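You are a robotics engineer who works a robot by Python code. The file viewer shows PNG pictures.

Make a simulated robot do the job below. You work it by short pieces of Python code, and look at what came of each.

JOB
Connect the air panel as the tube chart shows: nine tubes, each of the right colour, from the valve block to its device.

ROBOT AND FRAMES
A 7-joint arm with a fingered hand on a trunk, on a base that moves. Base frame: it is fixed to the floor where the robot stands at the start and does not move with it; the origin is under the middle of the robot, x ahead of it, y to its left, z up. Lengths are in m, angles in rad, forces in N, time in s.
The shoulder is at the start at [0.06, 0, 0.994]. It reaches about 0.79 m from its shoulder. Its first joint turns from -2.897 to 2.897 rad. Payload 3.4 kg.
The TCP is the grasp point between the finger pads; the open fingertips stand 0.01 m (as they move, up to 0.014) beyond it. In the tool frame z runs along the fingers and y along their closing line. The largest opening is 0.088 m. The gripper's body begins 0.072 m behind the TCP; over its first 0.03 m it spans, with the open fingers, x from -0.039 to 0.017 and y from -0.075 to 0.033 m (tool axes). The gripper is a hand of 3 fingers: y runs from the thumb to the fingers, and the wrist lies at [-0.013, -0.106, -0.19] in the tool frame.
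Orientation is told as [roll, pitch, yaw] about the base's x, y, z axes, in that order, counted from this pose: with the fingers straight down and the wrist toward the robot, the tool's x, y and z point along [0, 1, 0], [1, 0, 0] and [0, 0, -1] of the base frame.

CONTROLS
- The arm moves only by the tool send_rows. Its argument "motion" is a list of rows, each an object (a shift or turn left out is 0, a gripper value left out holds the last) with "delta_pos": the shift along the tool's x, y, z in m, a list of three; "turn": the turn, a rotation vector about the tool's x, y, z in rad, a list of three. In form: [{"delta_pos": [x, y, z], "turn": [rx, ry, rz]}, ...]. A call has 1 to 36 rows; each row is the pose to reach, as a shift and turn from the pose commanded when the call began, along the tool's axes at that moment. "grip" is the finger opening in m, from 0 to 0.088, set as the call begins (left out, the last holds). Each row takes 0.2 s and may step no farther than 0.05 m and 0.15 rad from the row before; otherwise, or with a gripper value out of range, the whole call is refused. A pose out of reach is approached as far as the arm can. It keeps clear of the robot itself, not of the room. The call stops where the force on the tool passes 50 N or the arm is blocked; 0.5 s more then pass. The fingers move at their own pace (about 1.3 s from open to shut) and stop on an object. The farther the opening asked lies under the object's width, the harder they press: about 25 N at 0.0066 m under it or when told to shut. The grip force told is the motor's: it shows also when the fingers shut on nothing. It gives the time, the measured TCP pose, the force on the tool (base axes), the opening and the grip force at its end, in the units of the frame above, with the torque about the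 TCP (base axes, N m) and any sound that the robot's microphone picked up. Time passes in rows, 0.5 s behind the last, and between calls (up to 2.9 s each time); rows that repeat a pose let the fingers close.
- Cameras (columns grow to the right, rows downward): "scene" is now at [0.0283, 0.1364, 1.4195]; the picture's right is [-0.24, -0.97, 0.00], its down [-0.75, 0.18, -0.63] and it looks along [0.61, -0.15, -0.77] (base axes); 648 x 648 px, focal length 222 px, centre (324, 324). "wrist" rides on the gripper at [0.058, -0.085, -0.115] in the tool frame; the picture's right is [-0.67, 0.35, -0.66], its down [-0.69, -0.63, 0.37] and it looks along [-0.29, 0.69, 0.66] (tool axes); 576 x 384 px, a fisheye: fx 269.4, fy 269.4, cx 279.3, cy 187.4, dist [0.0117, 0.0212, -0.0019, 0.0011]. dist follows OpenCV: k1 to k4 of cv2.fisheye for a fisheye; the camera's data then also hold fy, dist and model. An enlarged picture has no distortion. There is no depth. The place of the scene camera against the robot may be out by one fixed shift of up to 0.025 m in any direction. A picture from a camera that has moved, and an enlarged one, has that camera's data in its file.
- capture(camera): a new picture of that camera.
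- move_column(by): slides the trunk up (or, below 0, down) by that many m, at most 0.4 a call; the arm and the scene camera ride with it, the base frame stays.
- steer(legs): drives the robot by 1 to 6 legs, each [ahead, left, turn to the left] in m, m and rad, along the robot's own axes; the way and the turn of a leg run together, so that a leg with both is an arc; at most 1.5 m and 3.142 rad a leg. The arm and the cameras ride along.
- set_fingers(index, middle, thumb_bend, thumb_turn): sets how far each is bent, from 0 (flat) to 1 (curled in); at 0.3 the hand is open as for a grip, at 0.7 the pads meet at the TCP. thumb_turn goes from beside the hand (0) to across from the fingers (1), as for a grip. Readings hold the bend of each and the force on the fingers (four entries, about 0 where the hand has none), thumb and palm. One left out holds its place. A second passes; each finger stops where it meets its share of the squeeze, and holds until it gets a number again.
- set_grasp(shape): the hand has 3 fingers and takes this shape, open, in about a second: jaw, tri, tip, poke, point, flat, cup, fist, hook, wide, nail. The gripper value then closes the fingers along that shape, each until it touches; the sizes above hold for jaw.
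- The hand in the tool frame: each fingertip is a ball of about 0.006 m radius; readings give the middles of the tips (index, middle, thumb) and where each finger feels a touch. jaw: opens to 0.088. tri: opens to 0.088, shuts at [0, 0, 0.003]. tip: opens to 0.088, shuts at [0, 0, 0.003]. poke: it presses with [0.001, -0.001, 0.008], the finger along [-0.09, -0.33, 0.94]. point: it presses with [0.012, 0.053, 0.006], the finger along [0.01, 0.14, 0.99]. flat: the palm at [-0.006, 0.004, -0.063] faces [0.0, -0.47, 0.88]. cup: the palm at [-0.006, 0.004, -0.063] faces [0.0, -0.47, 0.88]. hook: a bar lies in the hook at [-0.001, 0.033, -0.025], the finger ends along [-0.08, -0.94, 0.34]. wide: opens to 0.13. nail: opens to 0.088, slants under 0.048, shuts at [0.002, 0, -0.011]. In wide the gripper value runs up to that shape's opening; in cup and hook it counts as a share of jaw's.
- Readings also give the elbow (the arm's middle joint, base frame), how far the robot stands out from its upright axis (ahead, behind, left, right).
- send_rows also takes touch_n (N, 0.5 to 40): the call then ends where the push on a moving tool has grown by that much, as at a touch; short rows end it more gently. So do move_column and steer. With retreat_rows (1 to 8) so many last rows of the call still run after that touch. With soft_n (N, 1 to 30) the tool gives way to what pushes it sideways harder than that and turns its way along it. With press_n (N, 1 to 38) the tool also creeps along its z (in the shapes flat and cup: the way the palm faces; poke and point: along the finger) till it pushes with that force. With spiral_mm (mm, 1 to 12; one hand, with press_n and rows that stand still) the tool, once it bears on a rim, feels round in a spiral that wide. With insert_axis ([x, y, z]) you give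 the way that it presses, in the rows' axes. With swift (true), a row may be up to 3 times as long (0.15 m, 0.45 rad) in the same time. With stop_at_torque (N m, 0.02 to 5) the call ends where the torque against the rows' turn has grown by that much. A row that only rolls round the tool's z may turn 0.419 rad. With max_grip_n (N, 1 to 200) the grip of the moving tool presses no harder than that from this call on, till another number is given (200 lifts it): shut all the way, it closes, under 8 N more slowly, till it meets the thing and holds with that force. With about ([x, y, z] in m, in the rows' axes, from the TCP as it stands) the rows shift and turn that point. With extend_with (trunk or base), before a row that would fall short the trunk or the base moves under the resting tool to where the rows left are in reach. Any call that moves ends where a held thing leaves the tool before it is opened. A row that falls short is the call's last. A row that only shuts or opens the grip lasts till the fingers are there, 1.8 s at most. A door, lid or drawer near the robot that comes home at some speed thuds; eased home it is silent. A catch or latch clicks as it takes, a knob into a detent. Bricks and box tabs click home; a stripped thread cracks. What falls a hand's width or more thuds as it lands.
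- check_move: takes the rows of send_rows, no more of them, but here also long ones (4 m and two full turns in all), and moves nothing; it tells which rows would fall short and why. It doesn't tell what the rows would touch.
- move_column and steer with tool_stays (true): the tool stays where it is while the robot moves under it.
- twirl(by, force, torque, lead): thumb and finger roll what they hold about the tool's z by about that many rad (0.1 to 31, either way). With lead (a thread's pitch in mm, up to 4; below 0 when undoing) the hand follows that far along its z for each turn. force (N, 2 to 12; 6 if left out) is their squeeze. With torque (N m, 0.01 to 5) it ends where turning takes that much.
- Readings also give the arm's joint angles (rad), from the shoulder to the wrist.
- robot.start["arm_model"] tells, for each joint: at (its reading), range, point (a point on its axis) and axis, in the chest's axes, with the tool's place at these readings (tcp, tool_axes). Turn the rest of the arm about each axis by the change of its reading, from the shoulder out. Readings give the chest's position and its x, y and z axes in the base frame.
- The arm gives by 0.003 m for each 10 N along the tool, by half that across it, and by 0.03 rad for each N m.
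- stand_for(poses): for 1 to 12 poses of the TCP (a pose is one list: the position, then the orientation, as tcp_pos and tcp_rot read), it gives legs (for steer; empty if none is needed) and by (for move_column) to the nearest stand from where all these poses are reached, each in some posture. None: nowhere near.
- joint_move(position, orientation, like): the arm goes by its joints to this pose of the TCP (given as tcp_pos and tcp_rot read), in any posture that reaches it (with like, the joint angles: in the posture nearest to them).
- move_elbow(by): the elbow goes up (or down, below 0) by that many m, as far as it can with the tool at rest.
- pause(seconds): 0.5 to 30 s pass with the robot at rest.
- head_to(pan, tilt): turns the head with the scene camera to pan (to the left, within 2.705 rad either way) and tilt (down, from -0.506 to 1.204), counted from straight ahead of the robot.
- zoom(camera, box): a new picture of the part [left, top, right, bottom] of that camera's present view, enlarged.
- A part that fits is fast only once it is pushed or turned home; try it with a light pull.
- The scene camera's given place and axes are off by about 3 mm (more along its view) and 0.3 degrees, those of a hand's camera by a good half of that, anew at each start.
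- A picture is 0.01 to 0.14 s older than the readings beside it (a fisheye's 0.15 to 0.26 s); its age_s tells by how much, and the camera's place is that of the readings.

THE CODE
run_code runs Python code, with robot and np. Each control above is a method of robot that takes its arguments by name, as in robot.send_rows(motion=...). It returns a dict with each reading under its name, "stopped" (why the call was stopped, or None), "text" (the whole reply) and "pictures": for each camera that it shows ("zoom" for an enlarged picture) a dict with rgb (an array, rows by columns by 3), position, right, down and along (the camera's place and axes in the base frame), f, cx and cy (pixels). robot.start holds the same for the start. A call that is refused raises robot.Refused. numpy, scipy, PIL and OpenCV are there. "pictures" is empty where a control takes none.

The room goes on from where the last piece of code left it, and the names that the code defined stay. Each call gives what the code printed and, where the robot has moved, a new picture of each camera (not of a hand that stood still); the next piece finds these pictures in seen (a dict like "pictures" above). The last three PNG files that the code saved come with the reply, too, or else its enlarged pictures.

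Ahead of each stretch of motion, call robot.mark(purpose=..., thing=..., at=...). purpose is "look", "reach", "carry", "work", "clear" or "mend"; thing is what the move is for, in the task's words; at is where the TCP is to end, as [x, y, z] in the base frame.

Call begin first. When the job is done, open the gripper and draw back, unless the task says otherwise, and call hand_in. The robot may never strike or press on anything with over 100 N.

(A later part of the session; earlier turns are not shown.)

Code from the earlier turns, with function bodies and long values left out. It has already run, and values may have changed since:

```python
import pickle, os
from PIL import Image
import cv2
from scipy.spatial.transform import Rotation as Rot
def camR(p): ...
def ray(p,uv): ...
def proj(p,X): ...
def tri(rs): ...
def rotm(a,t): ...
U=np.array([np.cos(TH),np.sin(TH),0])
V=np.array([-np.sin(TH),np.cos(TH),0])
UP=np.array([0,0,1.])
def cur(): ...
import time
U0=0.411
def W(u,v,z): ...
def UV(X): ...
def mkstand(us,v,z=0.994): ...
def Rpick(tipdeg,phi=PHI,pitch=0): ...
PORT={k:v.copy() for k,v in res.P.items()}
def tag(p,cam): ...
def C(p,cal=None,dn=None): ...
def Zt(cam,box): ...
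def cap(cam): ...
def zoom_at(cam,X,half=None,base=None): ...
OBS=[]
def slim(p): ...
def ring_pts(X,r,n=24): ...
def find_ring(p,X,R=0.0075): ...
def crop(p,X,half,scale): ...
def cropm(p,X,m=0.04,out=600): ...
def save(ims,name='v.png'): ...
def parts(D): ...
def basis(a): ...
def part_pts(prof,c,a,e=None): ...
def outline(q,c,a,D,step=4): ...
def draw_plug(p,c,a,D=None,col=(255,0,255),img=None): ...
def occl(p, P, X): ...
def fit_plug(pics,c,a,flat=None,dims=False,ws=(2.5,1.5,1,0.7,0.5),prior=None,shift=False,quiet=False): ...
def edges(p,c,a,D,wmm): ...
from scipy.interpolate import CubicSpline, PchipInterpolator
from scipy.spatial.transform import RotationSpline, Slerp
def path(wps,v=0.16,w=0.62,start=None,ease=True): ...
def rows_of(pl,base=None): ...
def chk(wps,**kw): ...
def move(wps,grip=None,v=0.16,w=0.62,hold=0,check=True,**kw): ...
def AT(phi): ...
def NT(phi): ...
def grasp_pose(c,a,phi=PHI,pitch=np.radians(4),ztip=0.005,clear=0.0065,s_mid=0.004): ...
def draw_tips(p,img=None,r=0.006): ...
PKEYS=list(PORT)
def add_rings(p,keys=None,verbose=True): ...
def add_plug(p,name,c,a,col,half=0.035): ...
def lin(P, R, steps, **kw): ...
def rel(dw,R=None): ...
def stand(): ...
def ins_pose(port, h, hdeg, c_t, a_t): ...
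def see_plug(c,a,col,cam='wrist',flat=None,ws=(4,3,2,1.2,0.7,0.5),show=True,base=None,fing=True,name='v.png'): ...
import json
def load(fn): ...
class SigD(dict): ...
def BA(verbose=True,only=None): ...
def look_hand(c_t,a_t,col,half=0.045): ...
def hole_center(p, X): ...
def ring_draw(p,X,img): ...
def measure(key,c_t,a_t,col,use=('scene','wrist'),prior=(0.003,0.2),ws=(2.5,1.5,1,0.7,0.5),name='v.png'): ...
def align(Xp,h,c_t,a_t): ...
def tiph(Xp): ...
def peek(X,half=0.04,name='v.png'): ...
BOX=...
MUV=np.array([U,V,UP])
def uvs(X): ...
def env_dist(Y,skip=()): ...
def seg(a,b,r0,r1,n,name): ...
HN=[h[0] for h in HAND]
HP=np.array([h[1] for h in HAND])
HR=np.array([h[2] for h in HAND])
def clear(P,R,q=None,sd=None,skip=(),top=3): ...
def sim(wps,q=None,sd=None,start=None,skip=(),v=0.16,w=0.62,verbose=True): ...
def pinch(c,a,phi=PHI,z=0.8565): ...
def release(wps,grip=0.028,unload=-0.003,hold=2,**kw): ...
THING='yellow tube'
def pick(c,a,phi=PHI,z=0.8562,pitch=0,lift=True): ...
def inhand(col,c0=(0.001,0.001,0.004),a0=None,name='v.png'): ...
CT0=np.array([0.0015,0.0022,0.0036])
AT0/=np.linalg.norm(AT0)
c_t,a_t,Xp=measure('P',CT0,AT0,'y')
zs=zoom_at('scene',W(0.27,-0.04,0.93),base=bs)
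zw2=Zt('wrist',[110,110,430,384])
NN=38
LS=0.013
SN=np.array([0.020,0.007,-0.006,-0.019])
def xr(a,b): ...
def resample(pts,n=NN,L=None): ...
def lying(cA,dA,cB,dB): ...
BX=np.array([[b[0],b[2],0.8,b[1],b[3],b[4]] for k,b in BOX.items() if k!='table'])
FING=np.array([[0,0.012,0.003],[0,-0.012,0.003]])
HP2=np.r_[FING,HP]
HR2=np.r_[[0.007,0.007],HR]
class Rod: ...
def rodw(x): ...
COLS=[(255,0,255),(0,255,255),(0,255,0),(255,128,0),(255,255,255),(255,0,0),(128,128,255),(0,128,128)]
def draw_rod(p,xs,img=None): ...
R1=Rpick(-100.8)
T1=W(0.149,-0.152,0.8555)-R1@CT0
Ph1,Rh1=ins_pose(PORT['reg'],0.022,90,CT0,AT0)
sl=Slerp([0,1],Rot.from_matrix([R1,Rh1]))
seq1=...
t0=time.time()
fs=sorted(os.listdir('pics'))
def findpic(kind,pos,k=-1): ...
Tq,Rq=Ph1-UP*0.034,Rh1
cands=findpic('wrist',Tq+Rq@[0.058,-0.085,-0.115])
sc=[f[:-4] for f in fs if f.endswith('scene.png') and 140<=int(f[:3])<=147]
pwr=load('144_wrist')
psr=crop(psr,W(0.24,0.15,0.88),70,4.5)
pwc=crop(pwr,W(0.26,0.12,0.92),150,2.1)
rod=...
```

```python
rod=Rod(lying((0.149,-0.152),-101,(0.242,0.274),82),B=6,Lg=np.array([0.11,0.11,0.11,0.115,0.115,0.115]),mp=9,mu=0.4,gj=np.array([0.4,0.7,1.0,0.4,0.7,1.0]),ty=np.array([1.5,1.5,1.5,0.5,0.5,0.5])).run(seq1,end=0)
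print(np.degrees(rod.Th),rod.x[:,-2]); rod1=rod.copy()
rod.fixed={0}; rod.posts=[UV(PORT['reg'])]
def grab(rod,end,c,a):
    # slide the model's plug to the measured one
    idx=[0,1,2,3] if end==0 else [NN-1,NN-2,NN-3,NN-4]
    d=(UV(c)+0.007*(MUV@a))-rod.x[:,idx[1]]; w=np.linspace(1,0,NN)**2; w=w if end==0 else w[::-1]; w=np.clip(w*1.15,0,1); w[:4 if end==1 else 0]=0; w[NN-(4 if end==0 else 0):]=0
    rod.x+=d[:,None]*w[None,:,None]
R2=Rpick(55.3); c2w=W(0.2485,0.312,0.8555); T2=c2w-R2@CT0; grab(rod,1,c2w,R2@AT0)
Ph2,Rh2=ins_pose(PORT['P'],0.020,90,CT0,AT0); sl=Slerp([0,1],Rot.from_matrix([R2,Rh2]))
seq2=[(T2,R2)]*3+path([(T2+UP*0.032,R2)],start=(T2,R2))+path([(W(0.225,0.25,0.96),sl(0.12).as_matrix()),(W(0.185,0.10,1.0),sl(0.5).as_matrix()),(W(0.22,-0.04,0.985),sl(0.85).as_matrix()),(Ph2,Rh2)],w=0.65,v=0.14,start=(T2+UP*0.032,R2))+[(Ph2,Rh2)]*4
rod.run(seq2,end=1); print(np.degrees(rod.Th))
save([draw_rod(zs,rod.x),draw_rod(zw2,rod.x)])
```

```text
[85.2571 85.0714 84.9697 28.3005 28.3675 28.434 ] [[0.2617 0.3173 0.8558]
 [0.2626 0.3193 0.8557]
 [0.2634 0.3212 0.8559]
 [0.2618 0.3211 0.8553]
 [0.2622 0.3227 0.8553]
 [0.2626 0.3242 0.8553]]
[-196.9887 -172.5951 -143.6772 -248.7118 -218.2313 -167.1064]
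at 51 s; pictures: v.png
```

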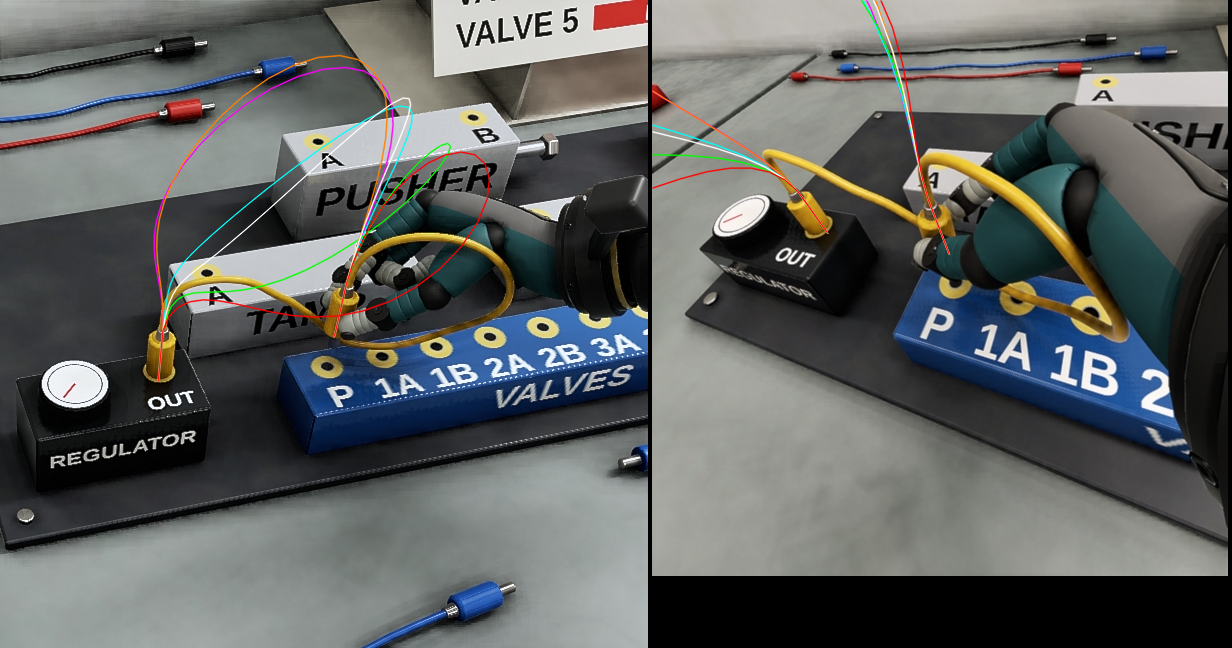

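```python
A_=[(163,330),(170,295),(215,279),(270,293),(322,325),(350,343),(400,345),(450,337),(490,320),(511,290),(500,260),(470,243),(430,237),(390,243),(360,262),(348,285)]
B_=np.array([(795,190),(768,155),(790,157),(850,190),(915,217),(955,255),(1000,286),(1050,308),(1100,328),(1120,328),(1110,290),(1075,240),(1020,185),(960,160),(928,163),(928,200)],float)-[652,0]
Bd=resample(np.c_[B_,0*B_[:,0]],300)[:,:2]; rb=[ray(C(zw2),b) for b in Bd]; real=[]
for i,a_ in enumerate(A_):
    ra=ray(C(zs),a_); o=[tri([ra,r_]) for r_ in rb]; e=np.array([x[1][0] for x in o]); loc=[j for j in range(300) if e[j]<0.0015 and e[j]==e[max(0,j-10):j+11].min()]
    print(a_,[(j,np.round(UV(o[j][0]),3)) for j in loc])
```

```text
(163, 330) [(0, array([0.285, 0.048, 0.934])), (58, array([0.312, 0.037, 0.906])), (238, array([ 0.496, -0.034,  0.724])), (297, array([0.359, 0.019, 0.859]))]
(170, 295) [(19, array([0.28 , 0.047, 0.963])), (34, array([0.294, 0.042, 0.949])), (252, array([ 0.449, -0.018,  0.803])), (287, array([0.361, 0.016, 0.885]))]
(215, 279) [(25, array([0.276, 0.025, 0.971])), (257, array([ 0.399, -0.029,  0.858])), (284, array([ 0.343, -0.005,  0.909]))]
(270, 293) [(6, array([0.257, 0.002, 0.974])), (51, array([ 0.273, -0.007,  0.958])), (241, array([ 0.383, -0.062,  0.852])), (293, array([ 0.308, -0.024,  0.925]))]
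(322, 325) [(95, array([ 0.28 , -0.045,  0.92 ])), (220, array([ 0.365, -0.094,  0.833]))]
(350, 343) [(112, array([ 0.274, -0.062,  0.908])), (208, array([ 0.352, -0.11 ,  0.825]))]
(400, 345) [(134, array([ 0.266, -0.089,  0.908])), (196, array([ 0.316, -0.123,  0.854]))]
(450, 337) [(157, array([ 0.257, -0.113,  0.917])), (184, array([ 0.279, -0.13 ,  0.892]))]
(490, 320) [(175, array([ 0.249, -0.128,  0.934]))]
(511, 290) [(163, array([ 0.229, -0.12 ,  0.973])), (181, array([ 0.238, -0.127,  0.964]))]
(500, 260) [(107, array([ 0.22 , -0.1  ,  1.005])), (211, array([ 0.242, -0.117,  0.984]))]
(470, 243) [(6, array([ 0.215, -0.077,  1.024])), (52, array([ 0.221, -0.081,  1.019])), (241, array([ 0.251, -0.103,  0.99 ])), (294, array([ 0.231, -0.088,  1.009]))]
(430, 237) [(25, array([ 0.226, -0.062,  1.02 ])), (275, array([ 0.254, -0.081,  0.996]))]
(390, 243) [(272, array([ 0.274, -0.071,  0.978]))]
(360, 262) [(15, array([ 0.237, -0.034,  1.004])), (41, array([ 0.246, -0.039,  0.995])), (248, array([ 0.31 , -0.078,  0.934])), (289, array([ 0.272, -0.055,  0.97 ]))]
(348, 285) [(0, array([ 0.24 , -0.031,  0.988])), (68, array([ 0.259, -0.043,  0.968])), (234, array([ 0.33 , -0.086,  0.898])), (299, array([ 0.274, -0.052,  0.953]))]
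at 51 s; pictures: none, as the robot has not moved
```

```python
T,R=cur(); ca=UV(T+R@c_t); aa=MUV@(R@a_t); pr=UV(PORT['reg'])
pts=[pr+[0,0,0.0128-0.02],pr+[0,0,0.0128],pr+[0,0,0.032],(0.28,0.046,0.960),(0.276,0.025,0.971),(0.275,-0.007,0.958),(0.283,-0.043,0.921),(0.276,-0.064,0.908),(0.266,-0.089,0.908),(0.257,-0.113,0.917),(0.249,-0.128,0.934),(0.238,-0.127,0.964),(0.242,-0.117,0.984),(0.249,-0.10,0.993),(0.256,-0.081,0.995),(0.267,-0.066,0.985),(0.273,-0.056,0.97),ca-0.019*aa,ca,ca+0.02*aa]
xreal=resample(pts); print(np.linalg.norm(np.diff(xreal,axis=0),axis=1).sum())
def setfix(rod,end,key):
    idx=[0,1,2,3] if end==0 else [NN-1,NN-2,NN-3,NN-4]; rod.x[:,idx]=UV(PORT[key])+np.c_[0*SN,0*SN,0.0128-SN]; rod.fixed=rod.fixed|{end}; rod.v[:]=0
rr=Rod(xreal,B=8,Lg=0.105,mp=9,gj=1.0,Th=np.radians([-240,-180,-120,-60,0,60,120,180])); setfix(rr,0,'reg'); rr.posts=[pr,ca+[0,0,-0.03]]
rr.run([(T,R)]*6,end=1,ct=c_t,at=a_t); print(np.degrees(rr.Th),np.linalg.norm(rr.x-xreal,axis=2).mean(1))
save([draw_rod(zs,rr.x),draw_rod(zw2,rr.x)])
```

```text
0.4804476362484543
[-114.0773  -70.5658  -28.3278   -0.4342   36.2006   83.2668  140.5892  199.5264] [0.0243 0.0211 0.0181 0.0152 0.0149 0.013  0.0087 0.0128]
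at 51 s; pictures: v.png
```

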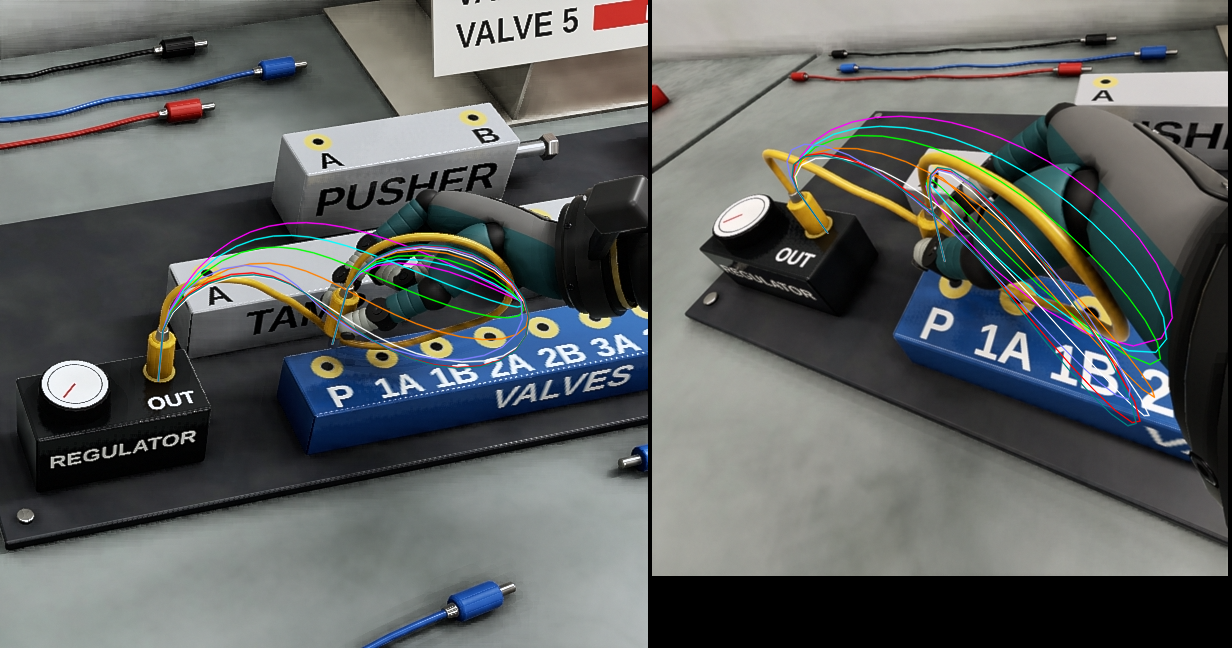

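```python
HPb,HRb=HP2.copy(),HR2.copy()
def hold_geom(on):
    global HP2,HR2
    if on: HP2=np.r_[HPb,[CT0+s*AT0 for s in(-0.006,0.0,0.007,0.016,0.021)]]; HR2=np.r_[HRb,[0.007,0.007,0.007,0.004,0.004]]
    else: HP2,HR2=HPb,HRb
def batch(seqs):
    n=max(len(s) for s in seqs); seqs=[s+[s[-1]]*(n-len(s)) for s in seqs]
    return [(np.array([s[i][0] for s in seqs]),np.array([s[i][1] for s in seqs])) for i in range(n)]
def topview(xs,labels=None,name='v.png',ur=(-0.02,0.72),vr=(-0.75,0.45),sc=900,others=(),ret=False):
    H=int((ur[1]-ur[0])*sc);Wd=int((vr[1]-vr[0])*sc); img=np.full((H,Wd,3),90,np.uint8)
    f=lambda u,v:(int((vr[1]-v)*sc),int((ur[1]-u)*sc))
    for k,b in sorted(BOX.items(),key=lambda t:t[1][4]):
        if k!='table': g=int(np.clip((b[4]-0.84)*2200,20,170)); cv2.rectangle(img,f(b[0],b[2]),f(b[1],b[3]),(g,g,g),-1)
    for k in PKEYS: p=UV(PORT[k]); cv2.circle(img,f(p[0],p[1]),int(0.0088*sc),(230,200,60),1,cv2.LINE_AA)
    for x in others: cv2.polylines(img,[np.array([f(p[0],p[1]) for p in x])],False,(20,20,20),2,cv2.LINE_AA)
    for i,x in enumerate(xs):
        for a,b in zip(x[:-1],x[1:]): cv2.line(img,f(a[0],a[1]),f(b[0],b[1]),COLS[i%8],int(np.clip(1+(a[2]-0.85)/0.05,1,5)),cv2.LINE_AA)
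        j=x[:,2].argmax(); cv2.putText(img,'%s z%.2f'%(labels[i] if labels else i,x[j,2]),(5,15+15*i),0,0.45,COLS[i%8],1,cv2.LINE_AA)
    if ret: return img
    Image.fromarray(img).save(name)
def ins_seq(key,h,wps,start,v=0.14,w=0.65):
    Ph,Rh=ins_pose(PORT[key],0.020,h,CT0,AT0)
    return [start]+path(list(wps)+[(Ph,Rh)],start=start,v=v,w=w)+[(Ph,Rh)]*2+path([(Ph-UP*0.032,Rh)],start=(Ph,Rh),v=0.05)
def out_seq(P,R): 
    z=R[:,2]; return [(P,R)]+path([(P-z*0.036+UP*0.012,R),(P-z*0.12+UP*0.06,R),(P-z*0.3+UP*0.1,R)],start=(P,R),v=0.2)+[(P-z*0.3+UP*0.1,R)]*6
def finish(rod,end,key,seqs):
    hold_geom(True); rod.run(batch(seqs),end=end); hold_geom(False); setfix(rod,end,key); rod.posts=list(rod.posts)+[UV(PORT[key])]
    rod.run(batch([out_seq(*s[-1]) for s in seqs])); return rod
st0=cur(); T,R=st0
Rm=lambda h:ins_pose(PORT['P'],0.02,h,CT0,AT0)[1]
cands={'as is':ins_seq('P',90,[],st0),
 'up,back,90':ins_seq('P',90,[(W(0.30,-0.055,0.985),R),(W(0.34,-0.05,0.98),R)],st0),
 'up,back,30':ins_seq('P',30,[(W(0.30,-0.055,0.985),R),(W(0.34,-0.05,0.98),Rm(60))],st0),
 'up,back,0':ins_seq('P',0,[(W(0.30,-0.055,0.985),R),(W(0.34,-0.05,0.98),Rm(45))],st0),
 'right':ins_seq('P',90,[(W(0.27,-0.10,0.99),R),(W(0.27,-0.24,1.0),R),(W(0.29,-0.12,0.97),R)],st0),
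 'front':ins_seq('P',90,[(W(0.22,-0.055,0.96),R),(W(0.10,0.0,0.97),R),(W(0.2,-0.08,0.96),R)],st0),
 'ccw140':ins_seq('P',140,[(W(0.25,-0.055,0.96),Rm(115))],st0),
 'backleft':ins_seq('P',90,[(W(0.30,-0.05,1.0),R),(W(0.42,0.12,1.03),R),(W(0.36,-0.05,0.99),R)],st0)}
rr=Rod(xreal,B=8,Lg=0.112,mp=9,gj=1.0,Th=np.radians(140)); setfix(rr,0,'reg'); rr.posts=[pr]
finish(rr,1,'P',list(cands.values())); print(np.degrees(rr.Th))
topview(rr.x,list(cands),ur=(0.1,0.5),vr=(-0.3,0.25),sc=1600)
```

```text
[-156.607  -156.6546 -117.7508  -95.5356 -156.6561 -156.6106 -170.8034 -156.6956]
at 51 s; pictures: v.png
```

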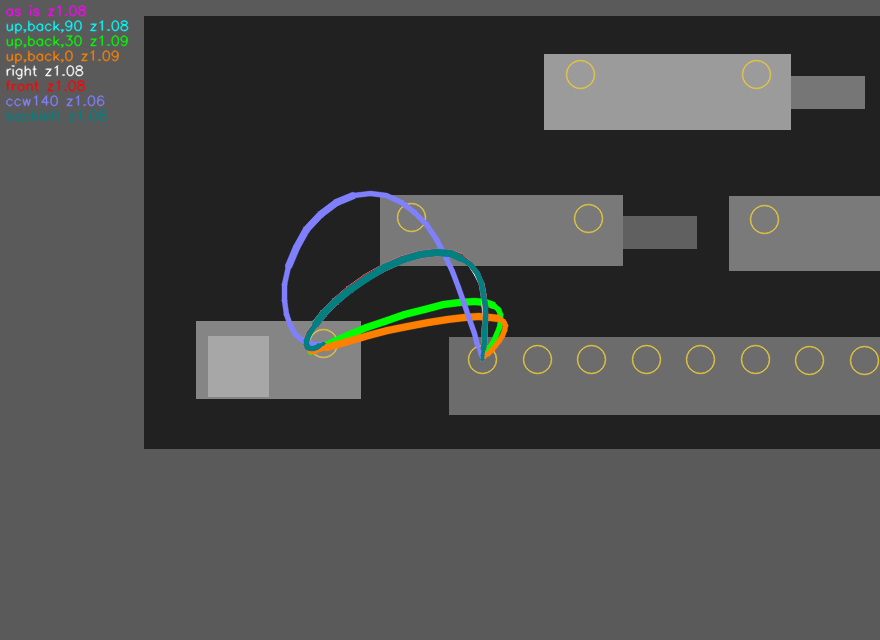

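```python
T,R=cur(); robot.mark(purpose='mend',thing=THING,at=list(T+UP*0.04+U*0.035))
r=move([(T+UP*0.03+U*0.008,R),(T+UP*0.042+U*0.035,R)],v=0.08,hold=2)
bs=cap('scene'); zs=zoom_at('scene',W(0.27,-0.04,0.97),base=bs); save([zs])
```

```text
7 rows: every row is in reach
t 53.3 stop: None | uvz [ 0.3073 -0.0543  0.9792] rot [0.979 0.04  0.109] F [0.0, -0.1, -0.5] T [0.0, -0.04, 0.0] w 0.0055 gf 4.6
   q [ 1.18  1.    0.91  1.09  0.38  1.17 -0.39] elb [-0.07 -0.08  1.12] {'mean force': [0.35, -0.32, -0.11], 'touch': [[0.0, 0.0086, 0.0039], None, [-0.0005, -0.0073, 0.0031]], "joints allow a turn about the tool's z of": [1.396, -0.698]}
   err mm [-0.5  1.   1.9] rad 0.0073
at 53 s; pictures: scene, wrist, v.png
```

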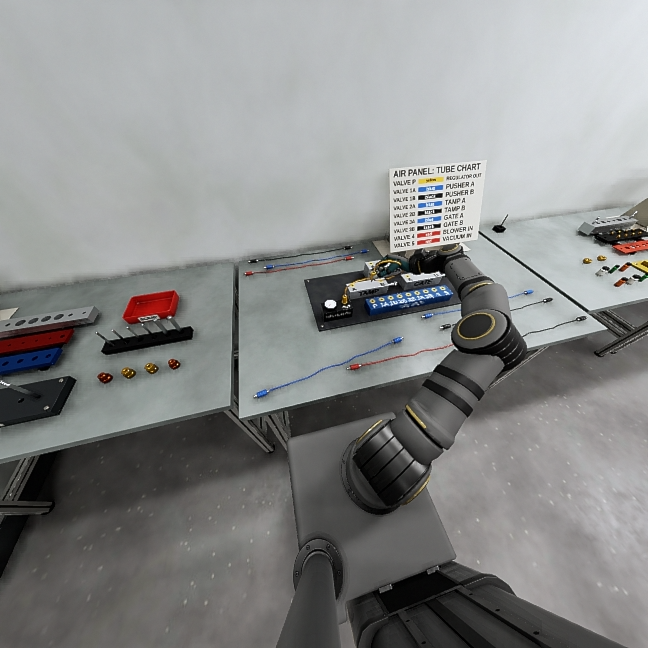

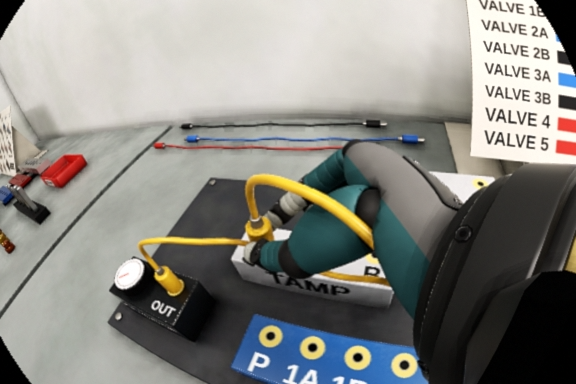

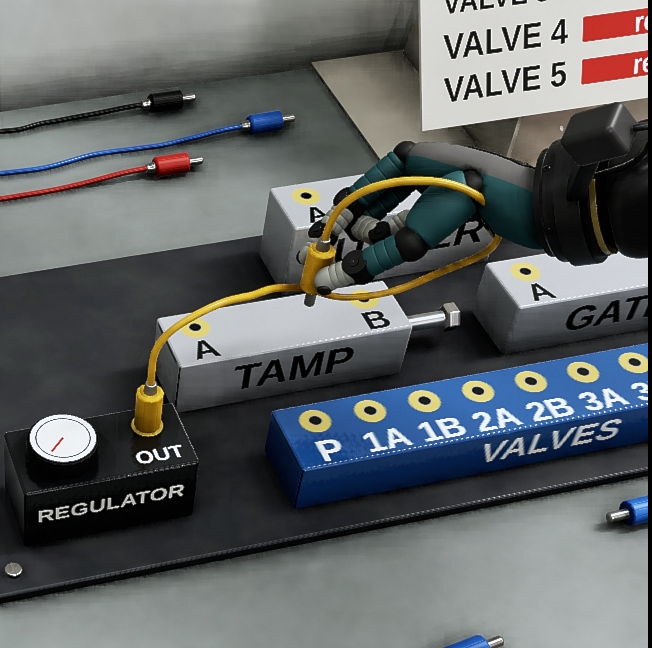

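```python
def hold_geom(on):
    global HP2,HR2
    keep=[i for i,n in enumerate(['f','f']+HN) if not (n in('thumb','palm') and HPb[i,2]<-0.05)]
    if on:
        e1,e2=basis(AT0)
        HP2=np.r_[HPb[keep],[CT0+s*AT0 for s in(-0.006,0.0,0.005,0.012,0.016,0.021)],[CT0+0.008*AT0+0.008*(np.cos(t)*e1+np.sin(t)*e2) for t in np.arange(8)*np.pi/4]]; HR2=np.r_[HRb[keep],[0.009,0.009,0.009,0.0065,0.0065,0.0065],[0.004]*8]
    else: HP2,HR2=HPb[keep],HRb[keep]
st1=cur(); T,R=st1
x0=xreal.copy(); x0[8:20,0]+=0.005
rr=Rod(x0,B=1,Lg=0.108,mp=9,gj=1.0,mu=0.6,Th=np.radians(140)); setfix(rr,0,'reg'); rr.posts=[pr]; hold_geom(True)
rr.run([st0]*3+path([(st0[0]+UP*0.03+U*0.008,R),st1],v=0.08,start=st0)+[st1]*3,end=1); print(np.degrees(rr.Th)); rA=rr
im1=draw_rod(zs,rr.x)
def tilt(d): return rotm(V,np.radians(d))@R
print(MUV@tilt(60)@AT0)
cands={'tilt45':[(W(0.27,-0.02,0.99),tilt(45))],'tilt65':[(W(0.26,-0.01,0.99),tilt(65))],'left':[(W(0.31,0.05,1.02),R)],'leftup':[(W(0.32,0.03,1.08),R)],'roll':[(W(0.31,-0.04,1.0),rotm(U,np.radians(-70))@R)],'yaw0':[(W(0.31,-0.04,0.99),Rm(10))],'back':[(W(0.40,0.03,0.98),R)],'backlow':[(W(0.36,0.10,0.96),R)]}
rr=rA.copy(B=8,i=0); rr.run(batch([[st1]+path(w_,start=st1)+[w_[-1]]*4 for w_ in cands.values()]),end=1); print(dict(zip(cands,np.round(np.degrees(rr.Th)))))
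save([im1,topview(rr.x,list(cands),ur=(0.1,0.5),vr=(-0.25,0.2),sc=1600,ret=True)])
```

```text
[-2.0821]
[-0.8685 -0.0016 -0.4957]
{'tilt45': np.float64(41.0), 'tilt65': np.float64(30.0), 'left': np.float64(67.0), 'leftup': np.float64(71.0), 'roll': np.float64(-21.0), 'yaw0': np.float64(5.0), 'back': np.float64(-41.0), 'backlow': np.float64(17.0)}
at 53 s; pictures: v.png
```

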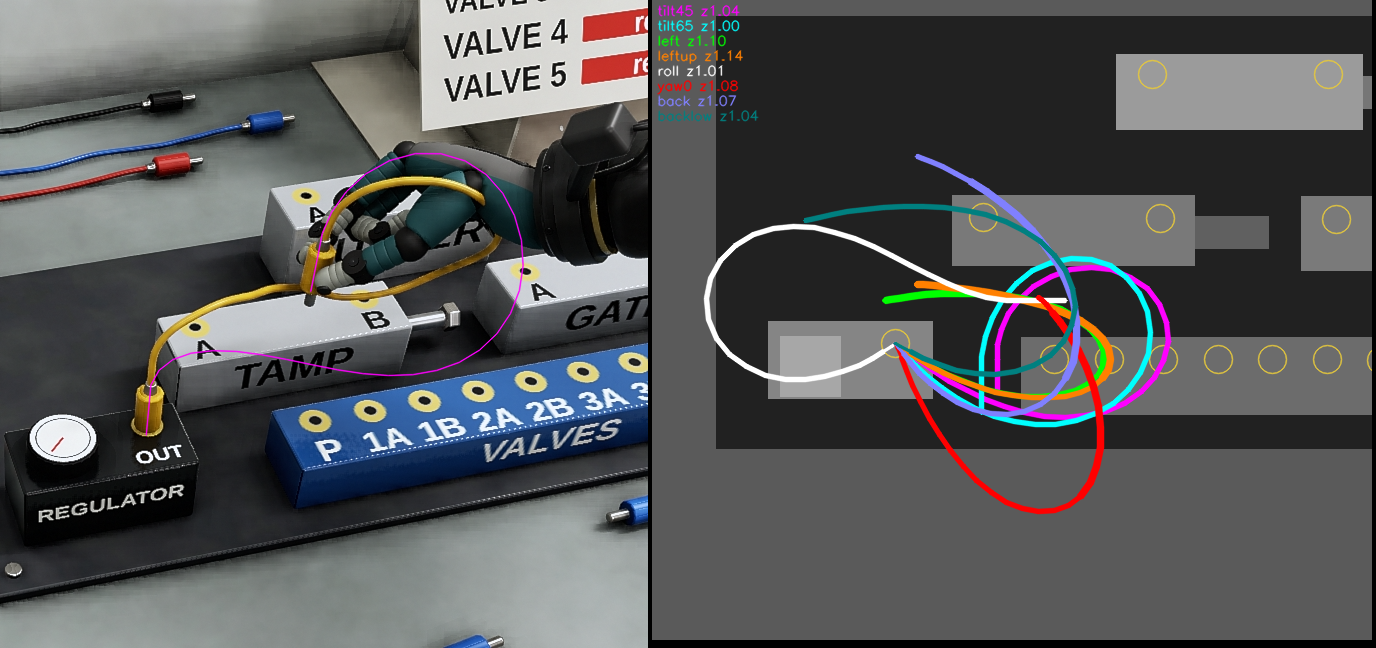

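```python
zw2=Zt('wrist',[120,110,420,384]); zs2=cropm(zs,W(0.30,-0.05,0.965),0.13,700)
save([zs2,zw2])
```

```text
at 53 s; pictures: v.png
```

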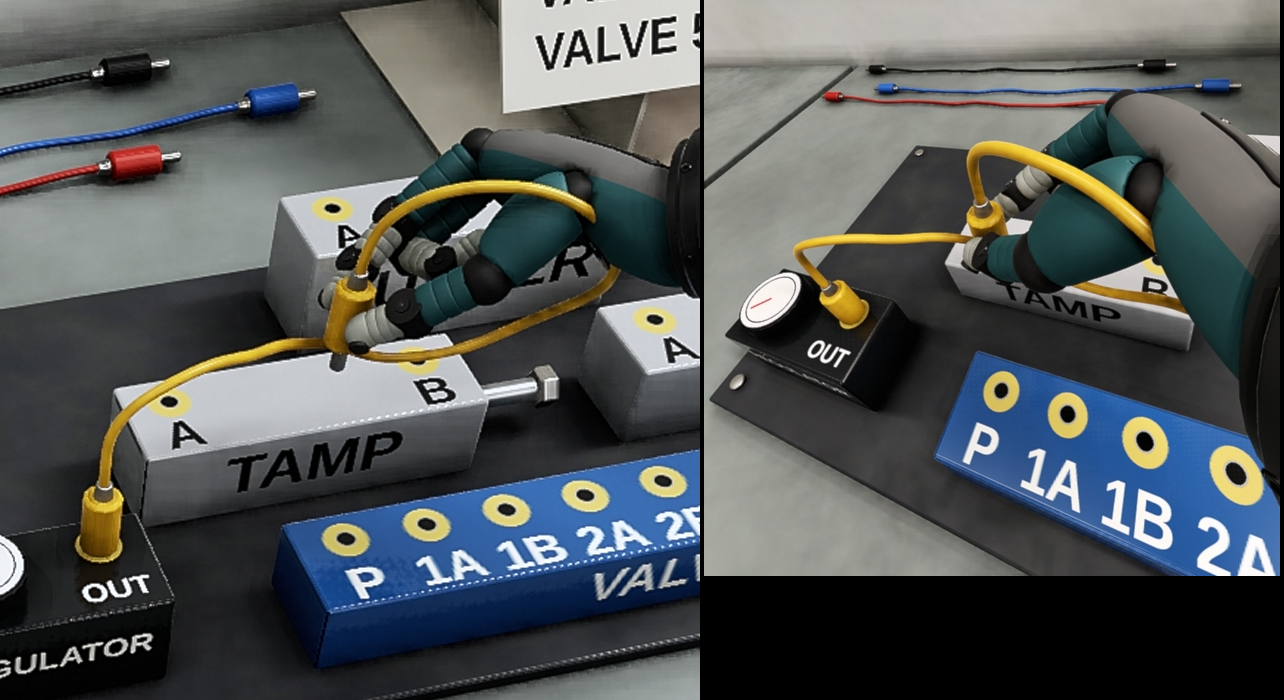

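```python
A_=[(105,470),(115,425),(160,385),(220,360),(280,346),(318,343),(380,357),(430,354),(480,340),(540,318),(590,295),(612,272),(592,212),(550,193),(490,186),(430,195),(385,225),(363,265)]
B_=np.array([(820,278),(800,250),(815,240),(870,240),(920,237),(965,238),(1020,260),(1082,288),(1130,298),(1175,303),(1185,285),(1150,240),(1100,195),(1050,163),(1000,147),(975,160),(978,195)],float)-[704,0]
Bd=resample(np.c_[B_,0*B_[:,0]],300)[:,:2]; rb=[ray(C(zw2),b) for b in Bd]
for i,a_ in enumerate(A_):
    ra=ray(C(zs2),a_); o=[tri([ra,r_]) for r_ in rb]; e=np.array([x[1][0] for x in o]); loc=[j for j in range(300) if e[j]<0.002 and e[j]==e[max(0,j-10):j+11].min()]
    print(a_,[(j,np.round(UV(o[j][0]),3)) for j in loc])
T,R=cur(); print('stem',UV(T+R@(c_t+0.013*a_t)),UV(T+R@(c_t+0.025*a_t)))
```

```text
(105, 470) [(0, array([0.284, 0.048, 0.942])), (96, array([0.384, 0.01 , 0.844])), (211, array([ 0.594, -0.071,  0.639]))]
(115, 425) [(13, array([0.283, 0.046, 0.964])), (76, array([0.352, 0.02 , 0.9  ])), (218, array([ 0.556, -0.06 ,  0.708]))]
(160, 385) [(21, array([0.285, 0.03 , 0.977])), (37, array([0.299, 0.024, 0.965])), (222, array([ 0.504, -0.062,  0.779]))]
(220, 360) [(19, array([0.277, 0.012, 0.992])), (40, array([0.292, 0.005, 0.979])), (222, array([ 0.459, -0.071,  0.83 ]))]
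(280, 346) [(12, array([ 0.265, -0.004,  1.003])), (78, array([ 0.312, -0.028,  0.962])), (218, array([ 0.424, -0.084,  0.863]))]
(318, 343) [(5, array([ 0.261, -0.016,  1.006])), (91, array([ 0.313, -0.044,  0.959])), (213, array([ 0.406, -0.093,  0.876]))]
(380, 357) [(115, array([ 0.311, -0.069,  0.95 ])), (199, array([ 0.386, -0.113,  0.881]))]
(430, 354) [(131, array([ 0.306, -0.088,  0.951])), (189, array([ 0.366, -0.125,  0.896]))]
(480, 340) [(149, array([ 0.304, -0.106,  0.956])), (182, array([ 0.338, -0.129,  0.924]))]
(540, 318) [(168, array([ 0.296, -0.123,  0.969]))]
(590, 295) []
(612, 272) []
(592, 212) [(0, array([ 0.237, -0.088,  1.064])), (110, array([ 0.255, -0.102,  1.048])), (202, array([ 0.276, -0.117,  1.031]))]
(550, 193) [(28, array([ 0.246, -0.079,  1.063])), (233, array([ 0.284, -0.104,  1.036])), (299, array([ 0.264, -0.09 ,  1.052]))]
(490, 186) [(258, array([ 0.295, -0.087,  1.034])), (282, array([ 0.282, -0.079,  1.044]))]
(430, 195) [(265, array([ 0.31 , -0.074,  1.022])), (276, array([ 0.302, -0.07 ,  1.028]))]
(385, 225) [(250, array([ 0.336, -0.074,  0.991])), (288, array([ 0.306, -0.057,  1.015]))]
(363, 265) [(233, array([ 0.36 , -0.082,  0.954])), (299, array([ 0.309, -0.053,  0.997]))]
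stem [ 0.3075 -0.0491  0.9624] [ 0.3068 -0.0482  0.9504]
at 53 s; pictures: none, as the robot has not moved
```

```python
T,R=cur(); wps=[(W(0.29,-0.025,1.01),rotm(V,np.radians(40))@R)]
sim(wps); r=move(wps,v=0.08,w=0.5,hold=3)
bs=cap('scene'); zs=zoom_at('scene',W(0.27,-0.04,0.99),base=bs); save([zs])
```

```text
sim rows 9 err 0.0012 margin 0.10 maxdq 0.21 q [0.67 1.19 0.66 0.24 0.14 1.91 0.35] [('index-tamp', 83), ('mid-tamp', 84), ('thumb-valve', 89), ('index-plugreg', 97), ('index-valve', 98)]
10 rows: every row is in reach
t 56.8 stop: None | uvz [ 0.2892 -0.026   1.0076] rot [0.974 0.732 0.108] F [-0.7, 0.4, 0.1] T [0.03, 0.01, -0.02] w 0.0051 gf 3.9
   q [0.63 1.18 0.38 0.23 0.4  1.92 0.3 ] elb [ 0.03 -0.02  1.07] {'mean force': [0.11, -0.08, -0.03], 'touch': [[0.0015, 0.0064, 0.004], None, [-0.0003, -0.0068, 0.0028]], "joints allow a turn about the tool's z of": [0.0, -0.698]}
   err mm [-0.7 -1.1 -2.4] rad 0.0079
at 57 s; pictures: scene, wrist, v.png
```

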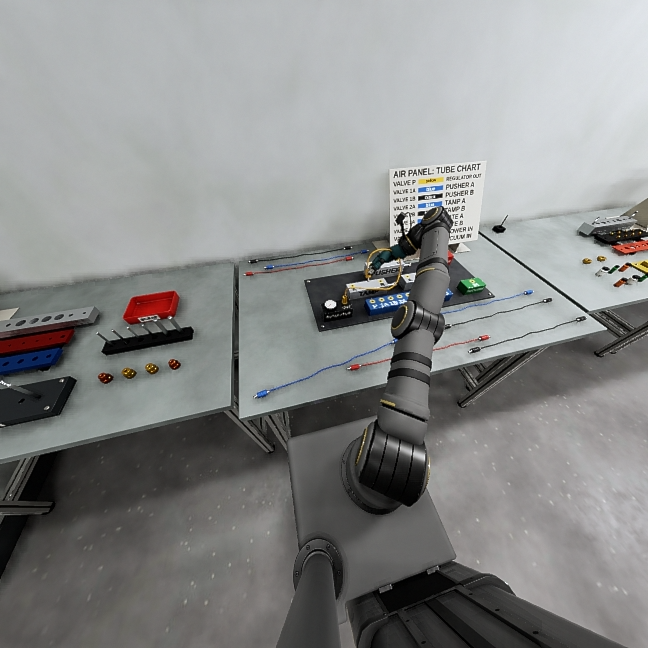

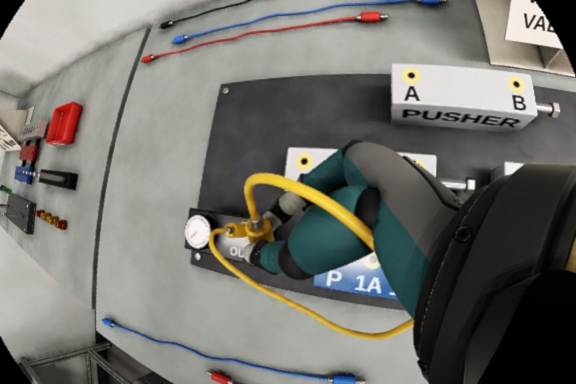

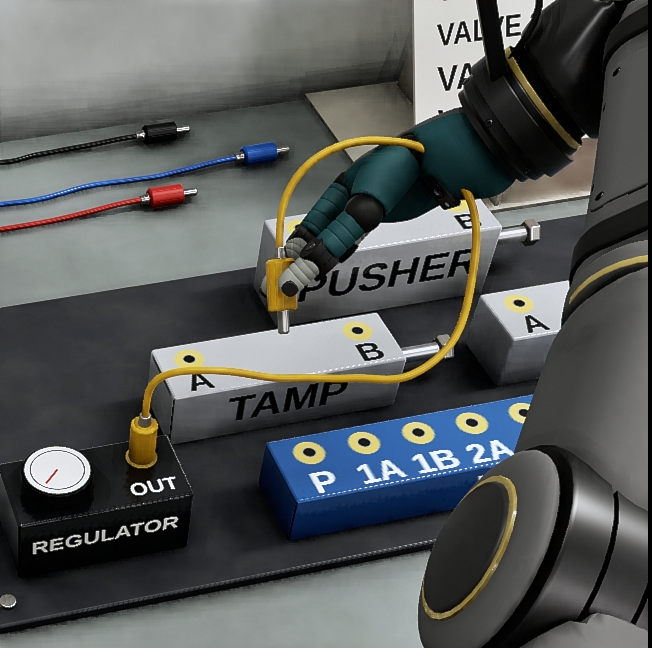

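```python
st2=cur(); bw=cap('wrist')
rr=rA.copy(B=6,i=0); rr.EI=9.81*np.array([0.1,0.11,0.12,0.1,0.11,0.12])**3; rr.GJ=rr.EI*np.array([1,1,1,2,2,2]); rr.k=np.ones((6,NN-2))*(rr.EI/LS)[:,None]; rr.k[:,:2]*=6; rr.k[:,-2:]*=6
hold_geom(True); rr.run([st1]*2+path([st2],start=st1,v=0.08,w=0.5)+[st2]*5,end=1); print(np.degrees(rr.Th)); rB=rr
save([draw_rod(zs,rr.x),draw_rod(bw,rr.x)])
```

```text
[75.8659 27.7533 11.4946 34.3112 17.28   10.4762]
at 57 s; pictures: v.png
```

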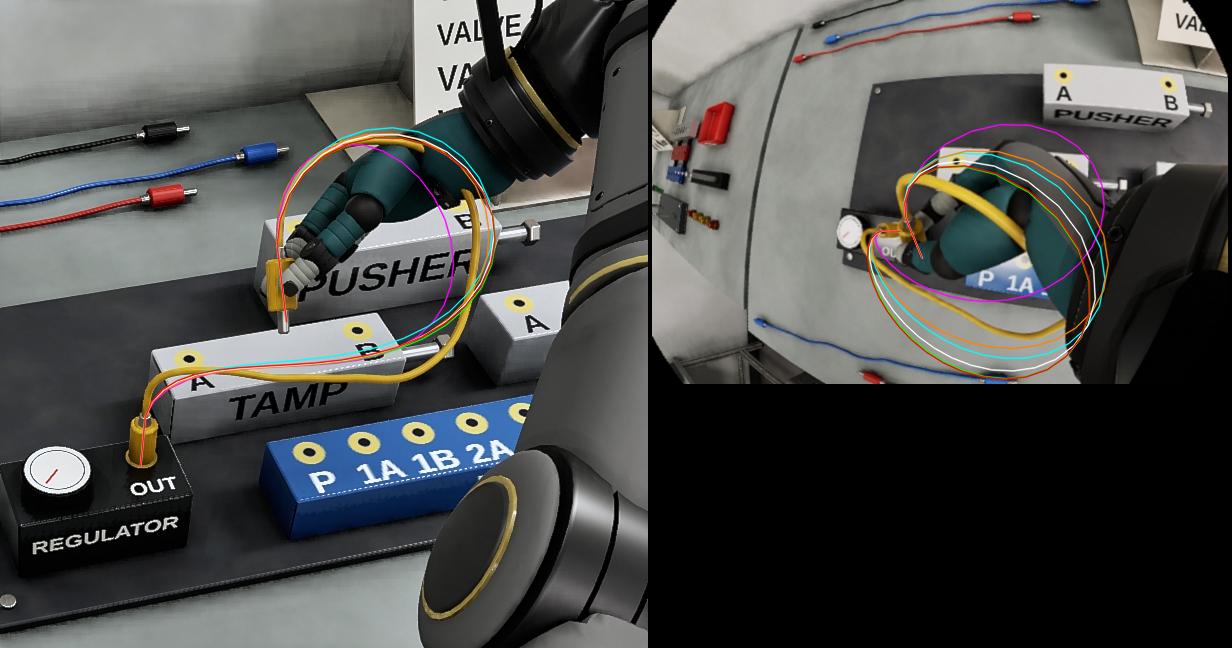

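```python
def multi(rod,n):
    import copy; r_=copy.deepcopy(rod)
    for k in('x','v','Th','EI','GJ','mu','ty','m','k'): setattr(r_,k,np.concatenate([getattr(rod,k)]*n))
    r_.B=rod.B*n; return r_
def sub(rod,ii):
    import copy; r_=copy.deepcopy(rod)
    for k in('x','v','Th','EI','GJ','mu','ty','m','k'): setattr(r_,k,getattr(rod,k)[ii].copy())
    r_.B=len(ii); return r_
def trial(rod,end,key,cands,ur=(0.1,0.5),vr=(-0.25,0.25),sc=900,others=()):
    n=rod.B; r_=multi(rod,len(cands)); seqs=[s for s in cands.values() for _ in range(n)]
    finish(r_,end,key,seqs); ims=[]
    for i,k in enumerate(cands): ims.append(topview(r_.x[i*n:(i+1)*n],['%s Th%d'%(k,t) for t in np.degrees(r_.Th[i*n:(i+1)*n])],ur=ur,vr=vr,sc=sc,ret=True,others=others))
    while len(ims)%3 and len(ims)>3: ims.append(0*ims[0])
    Image.fromarray(np.vstack([np.hstack(ims[i:i+3]) for i in range(0,len(ims),3)])).save('v.png'); return r_
T,R=st2; R90=Rm(90)
cands={'direct':ins_seq('P',90,[(W(0.30,-0.04,0.985),R90)],st2),
 'h50':ins_seq('P',50,[(W(0.30,-0.04,0.985),Rm(70))],st2),
 'h10':ins_seq('P',10,[(W(0.30,-0.04,0.985),Rm(50))],st2),
 'roll':ins_seq('P',90,[(W(0.31,-0.02,1.0),rotm(U,np.radians(-70))@R90)],st2),
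 'rollback':ins_seq('P',90,[(W(0.36,0.04,1.0),rotm(U,np.radians(-60))@R90),(W(0.32,-0.08,0.97),rotm(U,np.radians(-40))@R90)],st2),
 'roll h60':ins_seq('P',60,[(W(0.31,-0.02,1.0),rotm(U,np.radians(-70))@R90)],st2)}
t0=time.time(); out=trial(sub(rB,[0,1,4]),1,'P',cands); print(time.time()-t0)
```

```text
30.72873306274414
at 57 s; pictures: v.png
```

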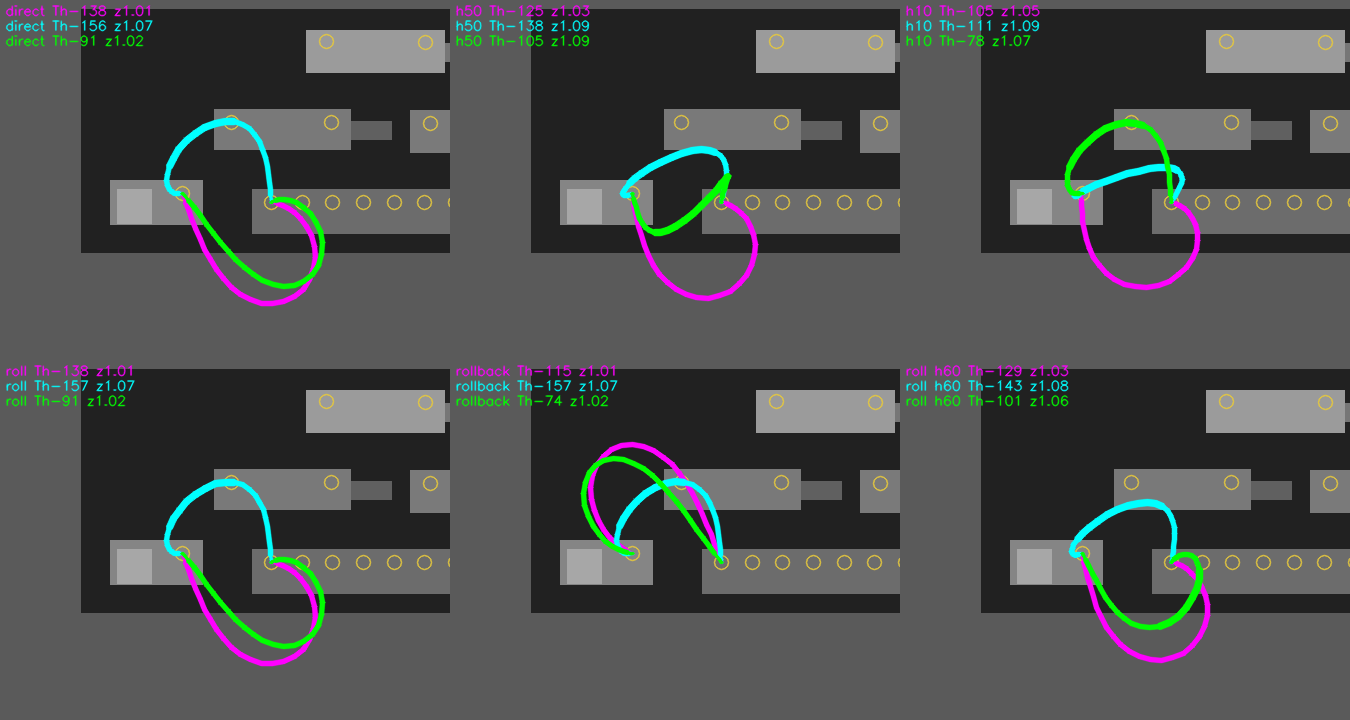

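```python
def add_holes(p,keys,smin=14):
    for k in keys:
        q=C(p); uv=proj(q,PORT[k]); H,Wd=p['rgb'].shape[:2]
        if not(15<uv[0]<Wd-15 and 15<uv[1]<H-15): continue
        Xo,s=hole_center(p,PORT[k]); print(p['cam'],k,np.round(UV(Xo)-UV(PORT[k]),4)[:2]*1000,'%.1f'%s)
        if s>smin:
            uv=proj(q,Xo); ppm=np.linalg.norm(proj(q,Xo+0.001*camR(p)[:,0])-uv); kk=min(1,3.0/ppm)
            s_=slim(p); s_.pop('_lab',None); s_['f']=p['f']*kk;s_['cx']=p['cx']*kk;s_['cy']=p['cy']*kk; OBS.append((s_,k,uv*kk))
add_holes(zw2,['P','1A','1B','2A'])
add_holes(zoom_at('wrist',(PORT['pA']+PORT['pB'])/2,80,bw),['pA','pB']); add_holes(zoom_at('wrist',PORT['tA'],48,bw),['tA'])
add_holes(zs,['P','1A','1B','tA','tB','gA'],10)
BA()
bs=cap('scene'); T,R=cur()
hs=cropm(zoom_at('scene',T,base=bs),T,0.04); hw=zoom_at('wrist',T,48,bw)
for p in(hs,hw): p['fing']=True;p['col']='y'
c1,a1=fit_plug([hs,hw],T+R@c_t,R@a_t,prior=(0.003,0.2),shift=True); print(R.T@(c1-T),R.T@a1)
save([draw_tips(p,draw_plug(p,c1+s,a1)) for p,s in zip((hs,hw),fit_plug.sh)])
```

```text
wrist P [-0.   2.1] 17.2
wrist 1A [-0.1  1.9] 19.3
wrist 1B [-0.1  1.6] 20.7
wrist 2A [-0.1  1.4] 21.0
wrist pA [1.3 0. ] 7.7
wrist pB [ 1.7 -1. ] 10.0
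wrist tA [0.3 1.1] 21.8
scene P [ 0.6 -0.5] 12.9
scene 1A [ 0.7 -0.5] 12.9
scene 1B [ 0.8 -0.5] 12.4
scene tA [ 0.6 -0.6] 8.0
scene tB [ 0.5 -0.5] 9.0
scene gA [ 0.8 -0.6] 8.1
cost 19.449598447729844 nobs 112 {'scene': array([-0.0025, -0.0117,  0.0143,  0.006 , -0.0025,  0.0046]), 'wrist': array([ 0.0005, -0.0007, -0.004 ,  0.0006, -0.0011,  0.0004])} sd [0.0012 0.0014 0.0014 0.0017 0.0017 0.0015 0.0004 0.0004 0.0006 0.0013 0.0012 0.0013]
P [ 0.2752 -0.051   0.8903] [0.0006 0.0005 0.0006] 8
1A [ 0.2751 -0.0851  0.8903] [0.0006 0.0005 0.0006] 11
1B [ 0.275  -0.1193  0.8903] [0.0006 0.0004 0.0006] 11
2A [ 0.275  -0.1534  0.8903] [0.0006 0.0004 0.0006] 8
2B [ 0.2749 -0.1875  0.8903] [0.0006 0.0004 0.0006] 6
3A [ 0.2748 -0.2215  0.8903] [0.0007 0.0004 0.0006] 5
3B [ 0.2748 -0.2556  0.8903] [0.0007 0.0005 0.0006] 4
4 [ 0.2747 -0.2896  0.8903] [0.0007 0.0005 0.0006] 3
5 [ 0.2747 -0.3237  0.8903] [0.0008 0.0005 0.0006] 3
tB [ 0.3635 -0.1173  0.8962] [0.0007 0.0005 0.0006] 9
pA [ 0.4533 -0.1122  0.9115] [0.0009 0.0006 0.0007] 5
pB [ 0.4529 -0.2225  0.9115] [0.001  0.0006 0.0007] 6
gA [ 0.3628 -0.2274  0.8964] [0.0008 0.0005 0.0006] 7
gB [ 0.3626 -0.3376  0.8964] [0.001  0.0006 0.0006] 3
bl [ 0.4528 -0.4229  0.9112] [0.0015 0.0008 0.0009] 3
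tA [ 0.3637 -0.007   0.8962] [0.0006 0.0006 0.0006] 5
reg [0.2853 0.0482 0.9015] [0.0007 0.0006 0.0007] 3
vac [ 0.2813 -0.4521  0.8932] [0.0018 0.001  0.0012] 2
LyR [ 0.143  -0.1592  0.8559] [0.0006 0.0004 0.0006] 5
Lb1R [ 0.1222 -0.0797  0.8559] [0.0005 0.0005 0.0006] 5
scene [0.0283 0.1364 1.4195] [ 0.0001 -0.0001 -0.0001 -0.0001 -0.0005 -0.0002]
scene [0.1638 0.2736 1.4195] [-0.0012 -0.      0.0001  0.0004 -0.0007  0.0001]
scene [0.1647 0.2731 1.4221] [-0.      0.0001 -0.      0.0002  0.0002  0.    ]
wrist [ 0.1942 -0.2142  1.207 ] [ 0.0002  0.0002 -0.0001 -0.0003 -0.0004  0.0003]
wrist [ 0.3659 -0.0574  1.2067] [ 0.0001 -0.0005  0.0007  0.0007 -0.0007 -0.0016]
wrist [0.4954 0.0306 0.9447] [ 0.     -0.     -0.0006  0.0006  0.0004 -0.0004]
wrist [0.4973 0.0192 1.0043] [-0.0005  0.0002  0.0004  0.0001 -0.0003  0.0001]
wrist [ 0.6484 -0.0494  1.093 ] [ 0.0004 -0.0004 -0.0006 -0.0005 -0.0002  0.    ]
wrist [ 0.7205 -0.0115  1.1492] [-0.0003  0.0001 -0.      0.0001  0.0003  0.0001]
fit c [ 0.2901 -0.0219  1.0047] a [-0.6284  0.0632 -0.7753] deg 174.3 n [[('b', 76), ('s', 19), ('f', 17)], [('b', 31), ('f', 7)]] cost 6.5  [[-0.0002 -0.0001 -0.0001]
 [ 0.      0.      0.    ]]
[0.001  0.0027 0.0043] [-0.789   0.0508  0.6123]
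at 57 s; pictures: v.png
```

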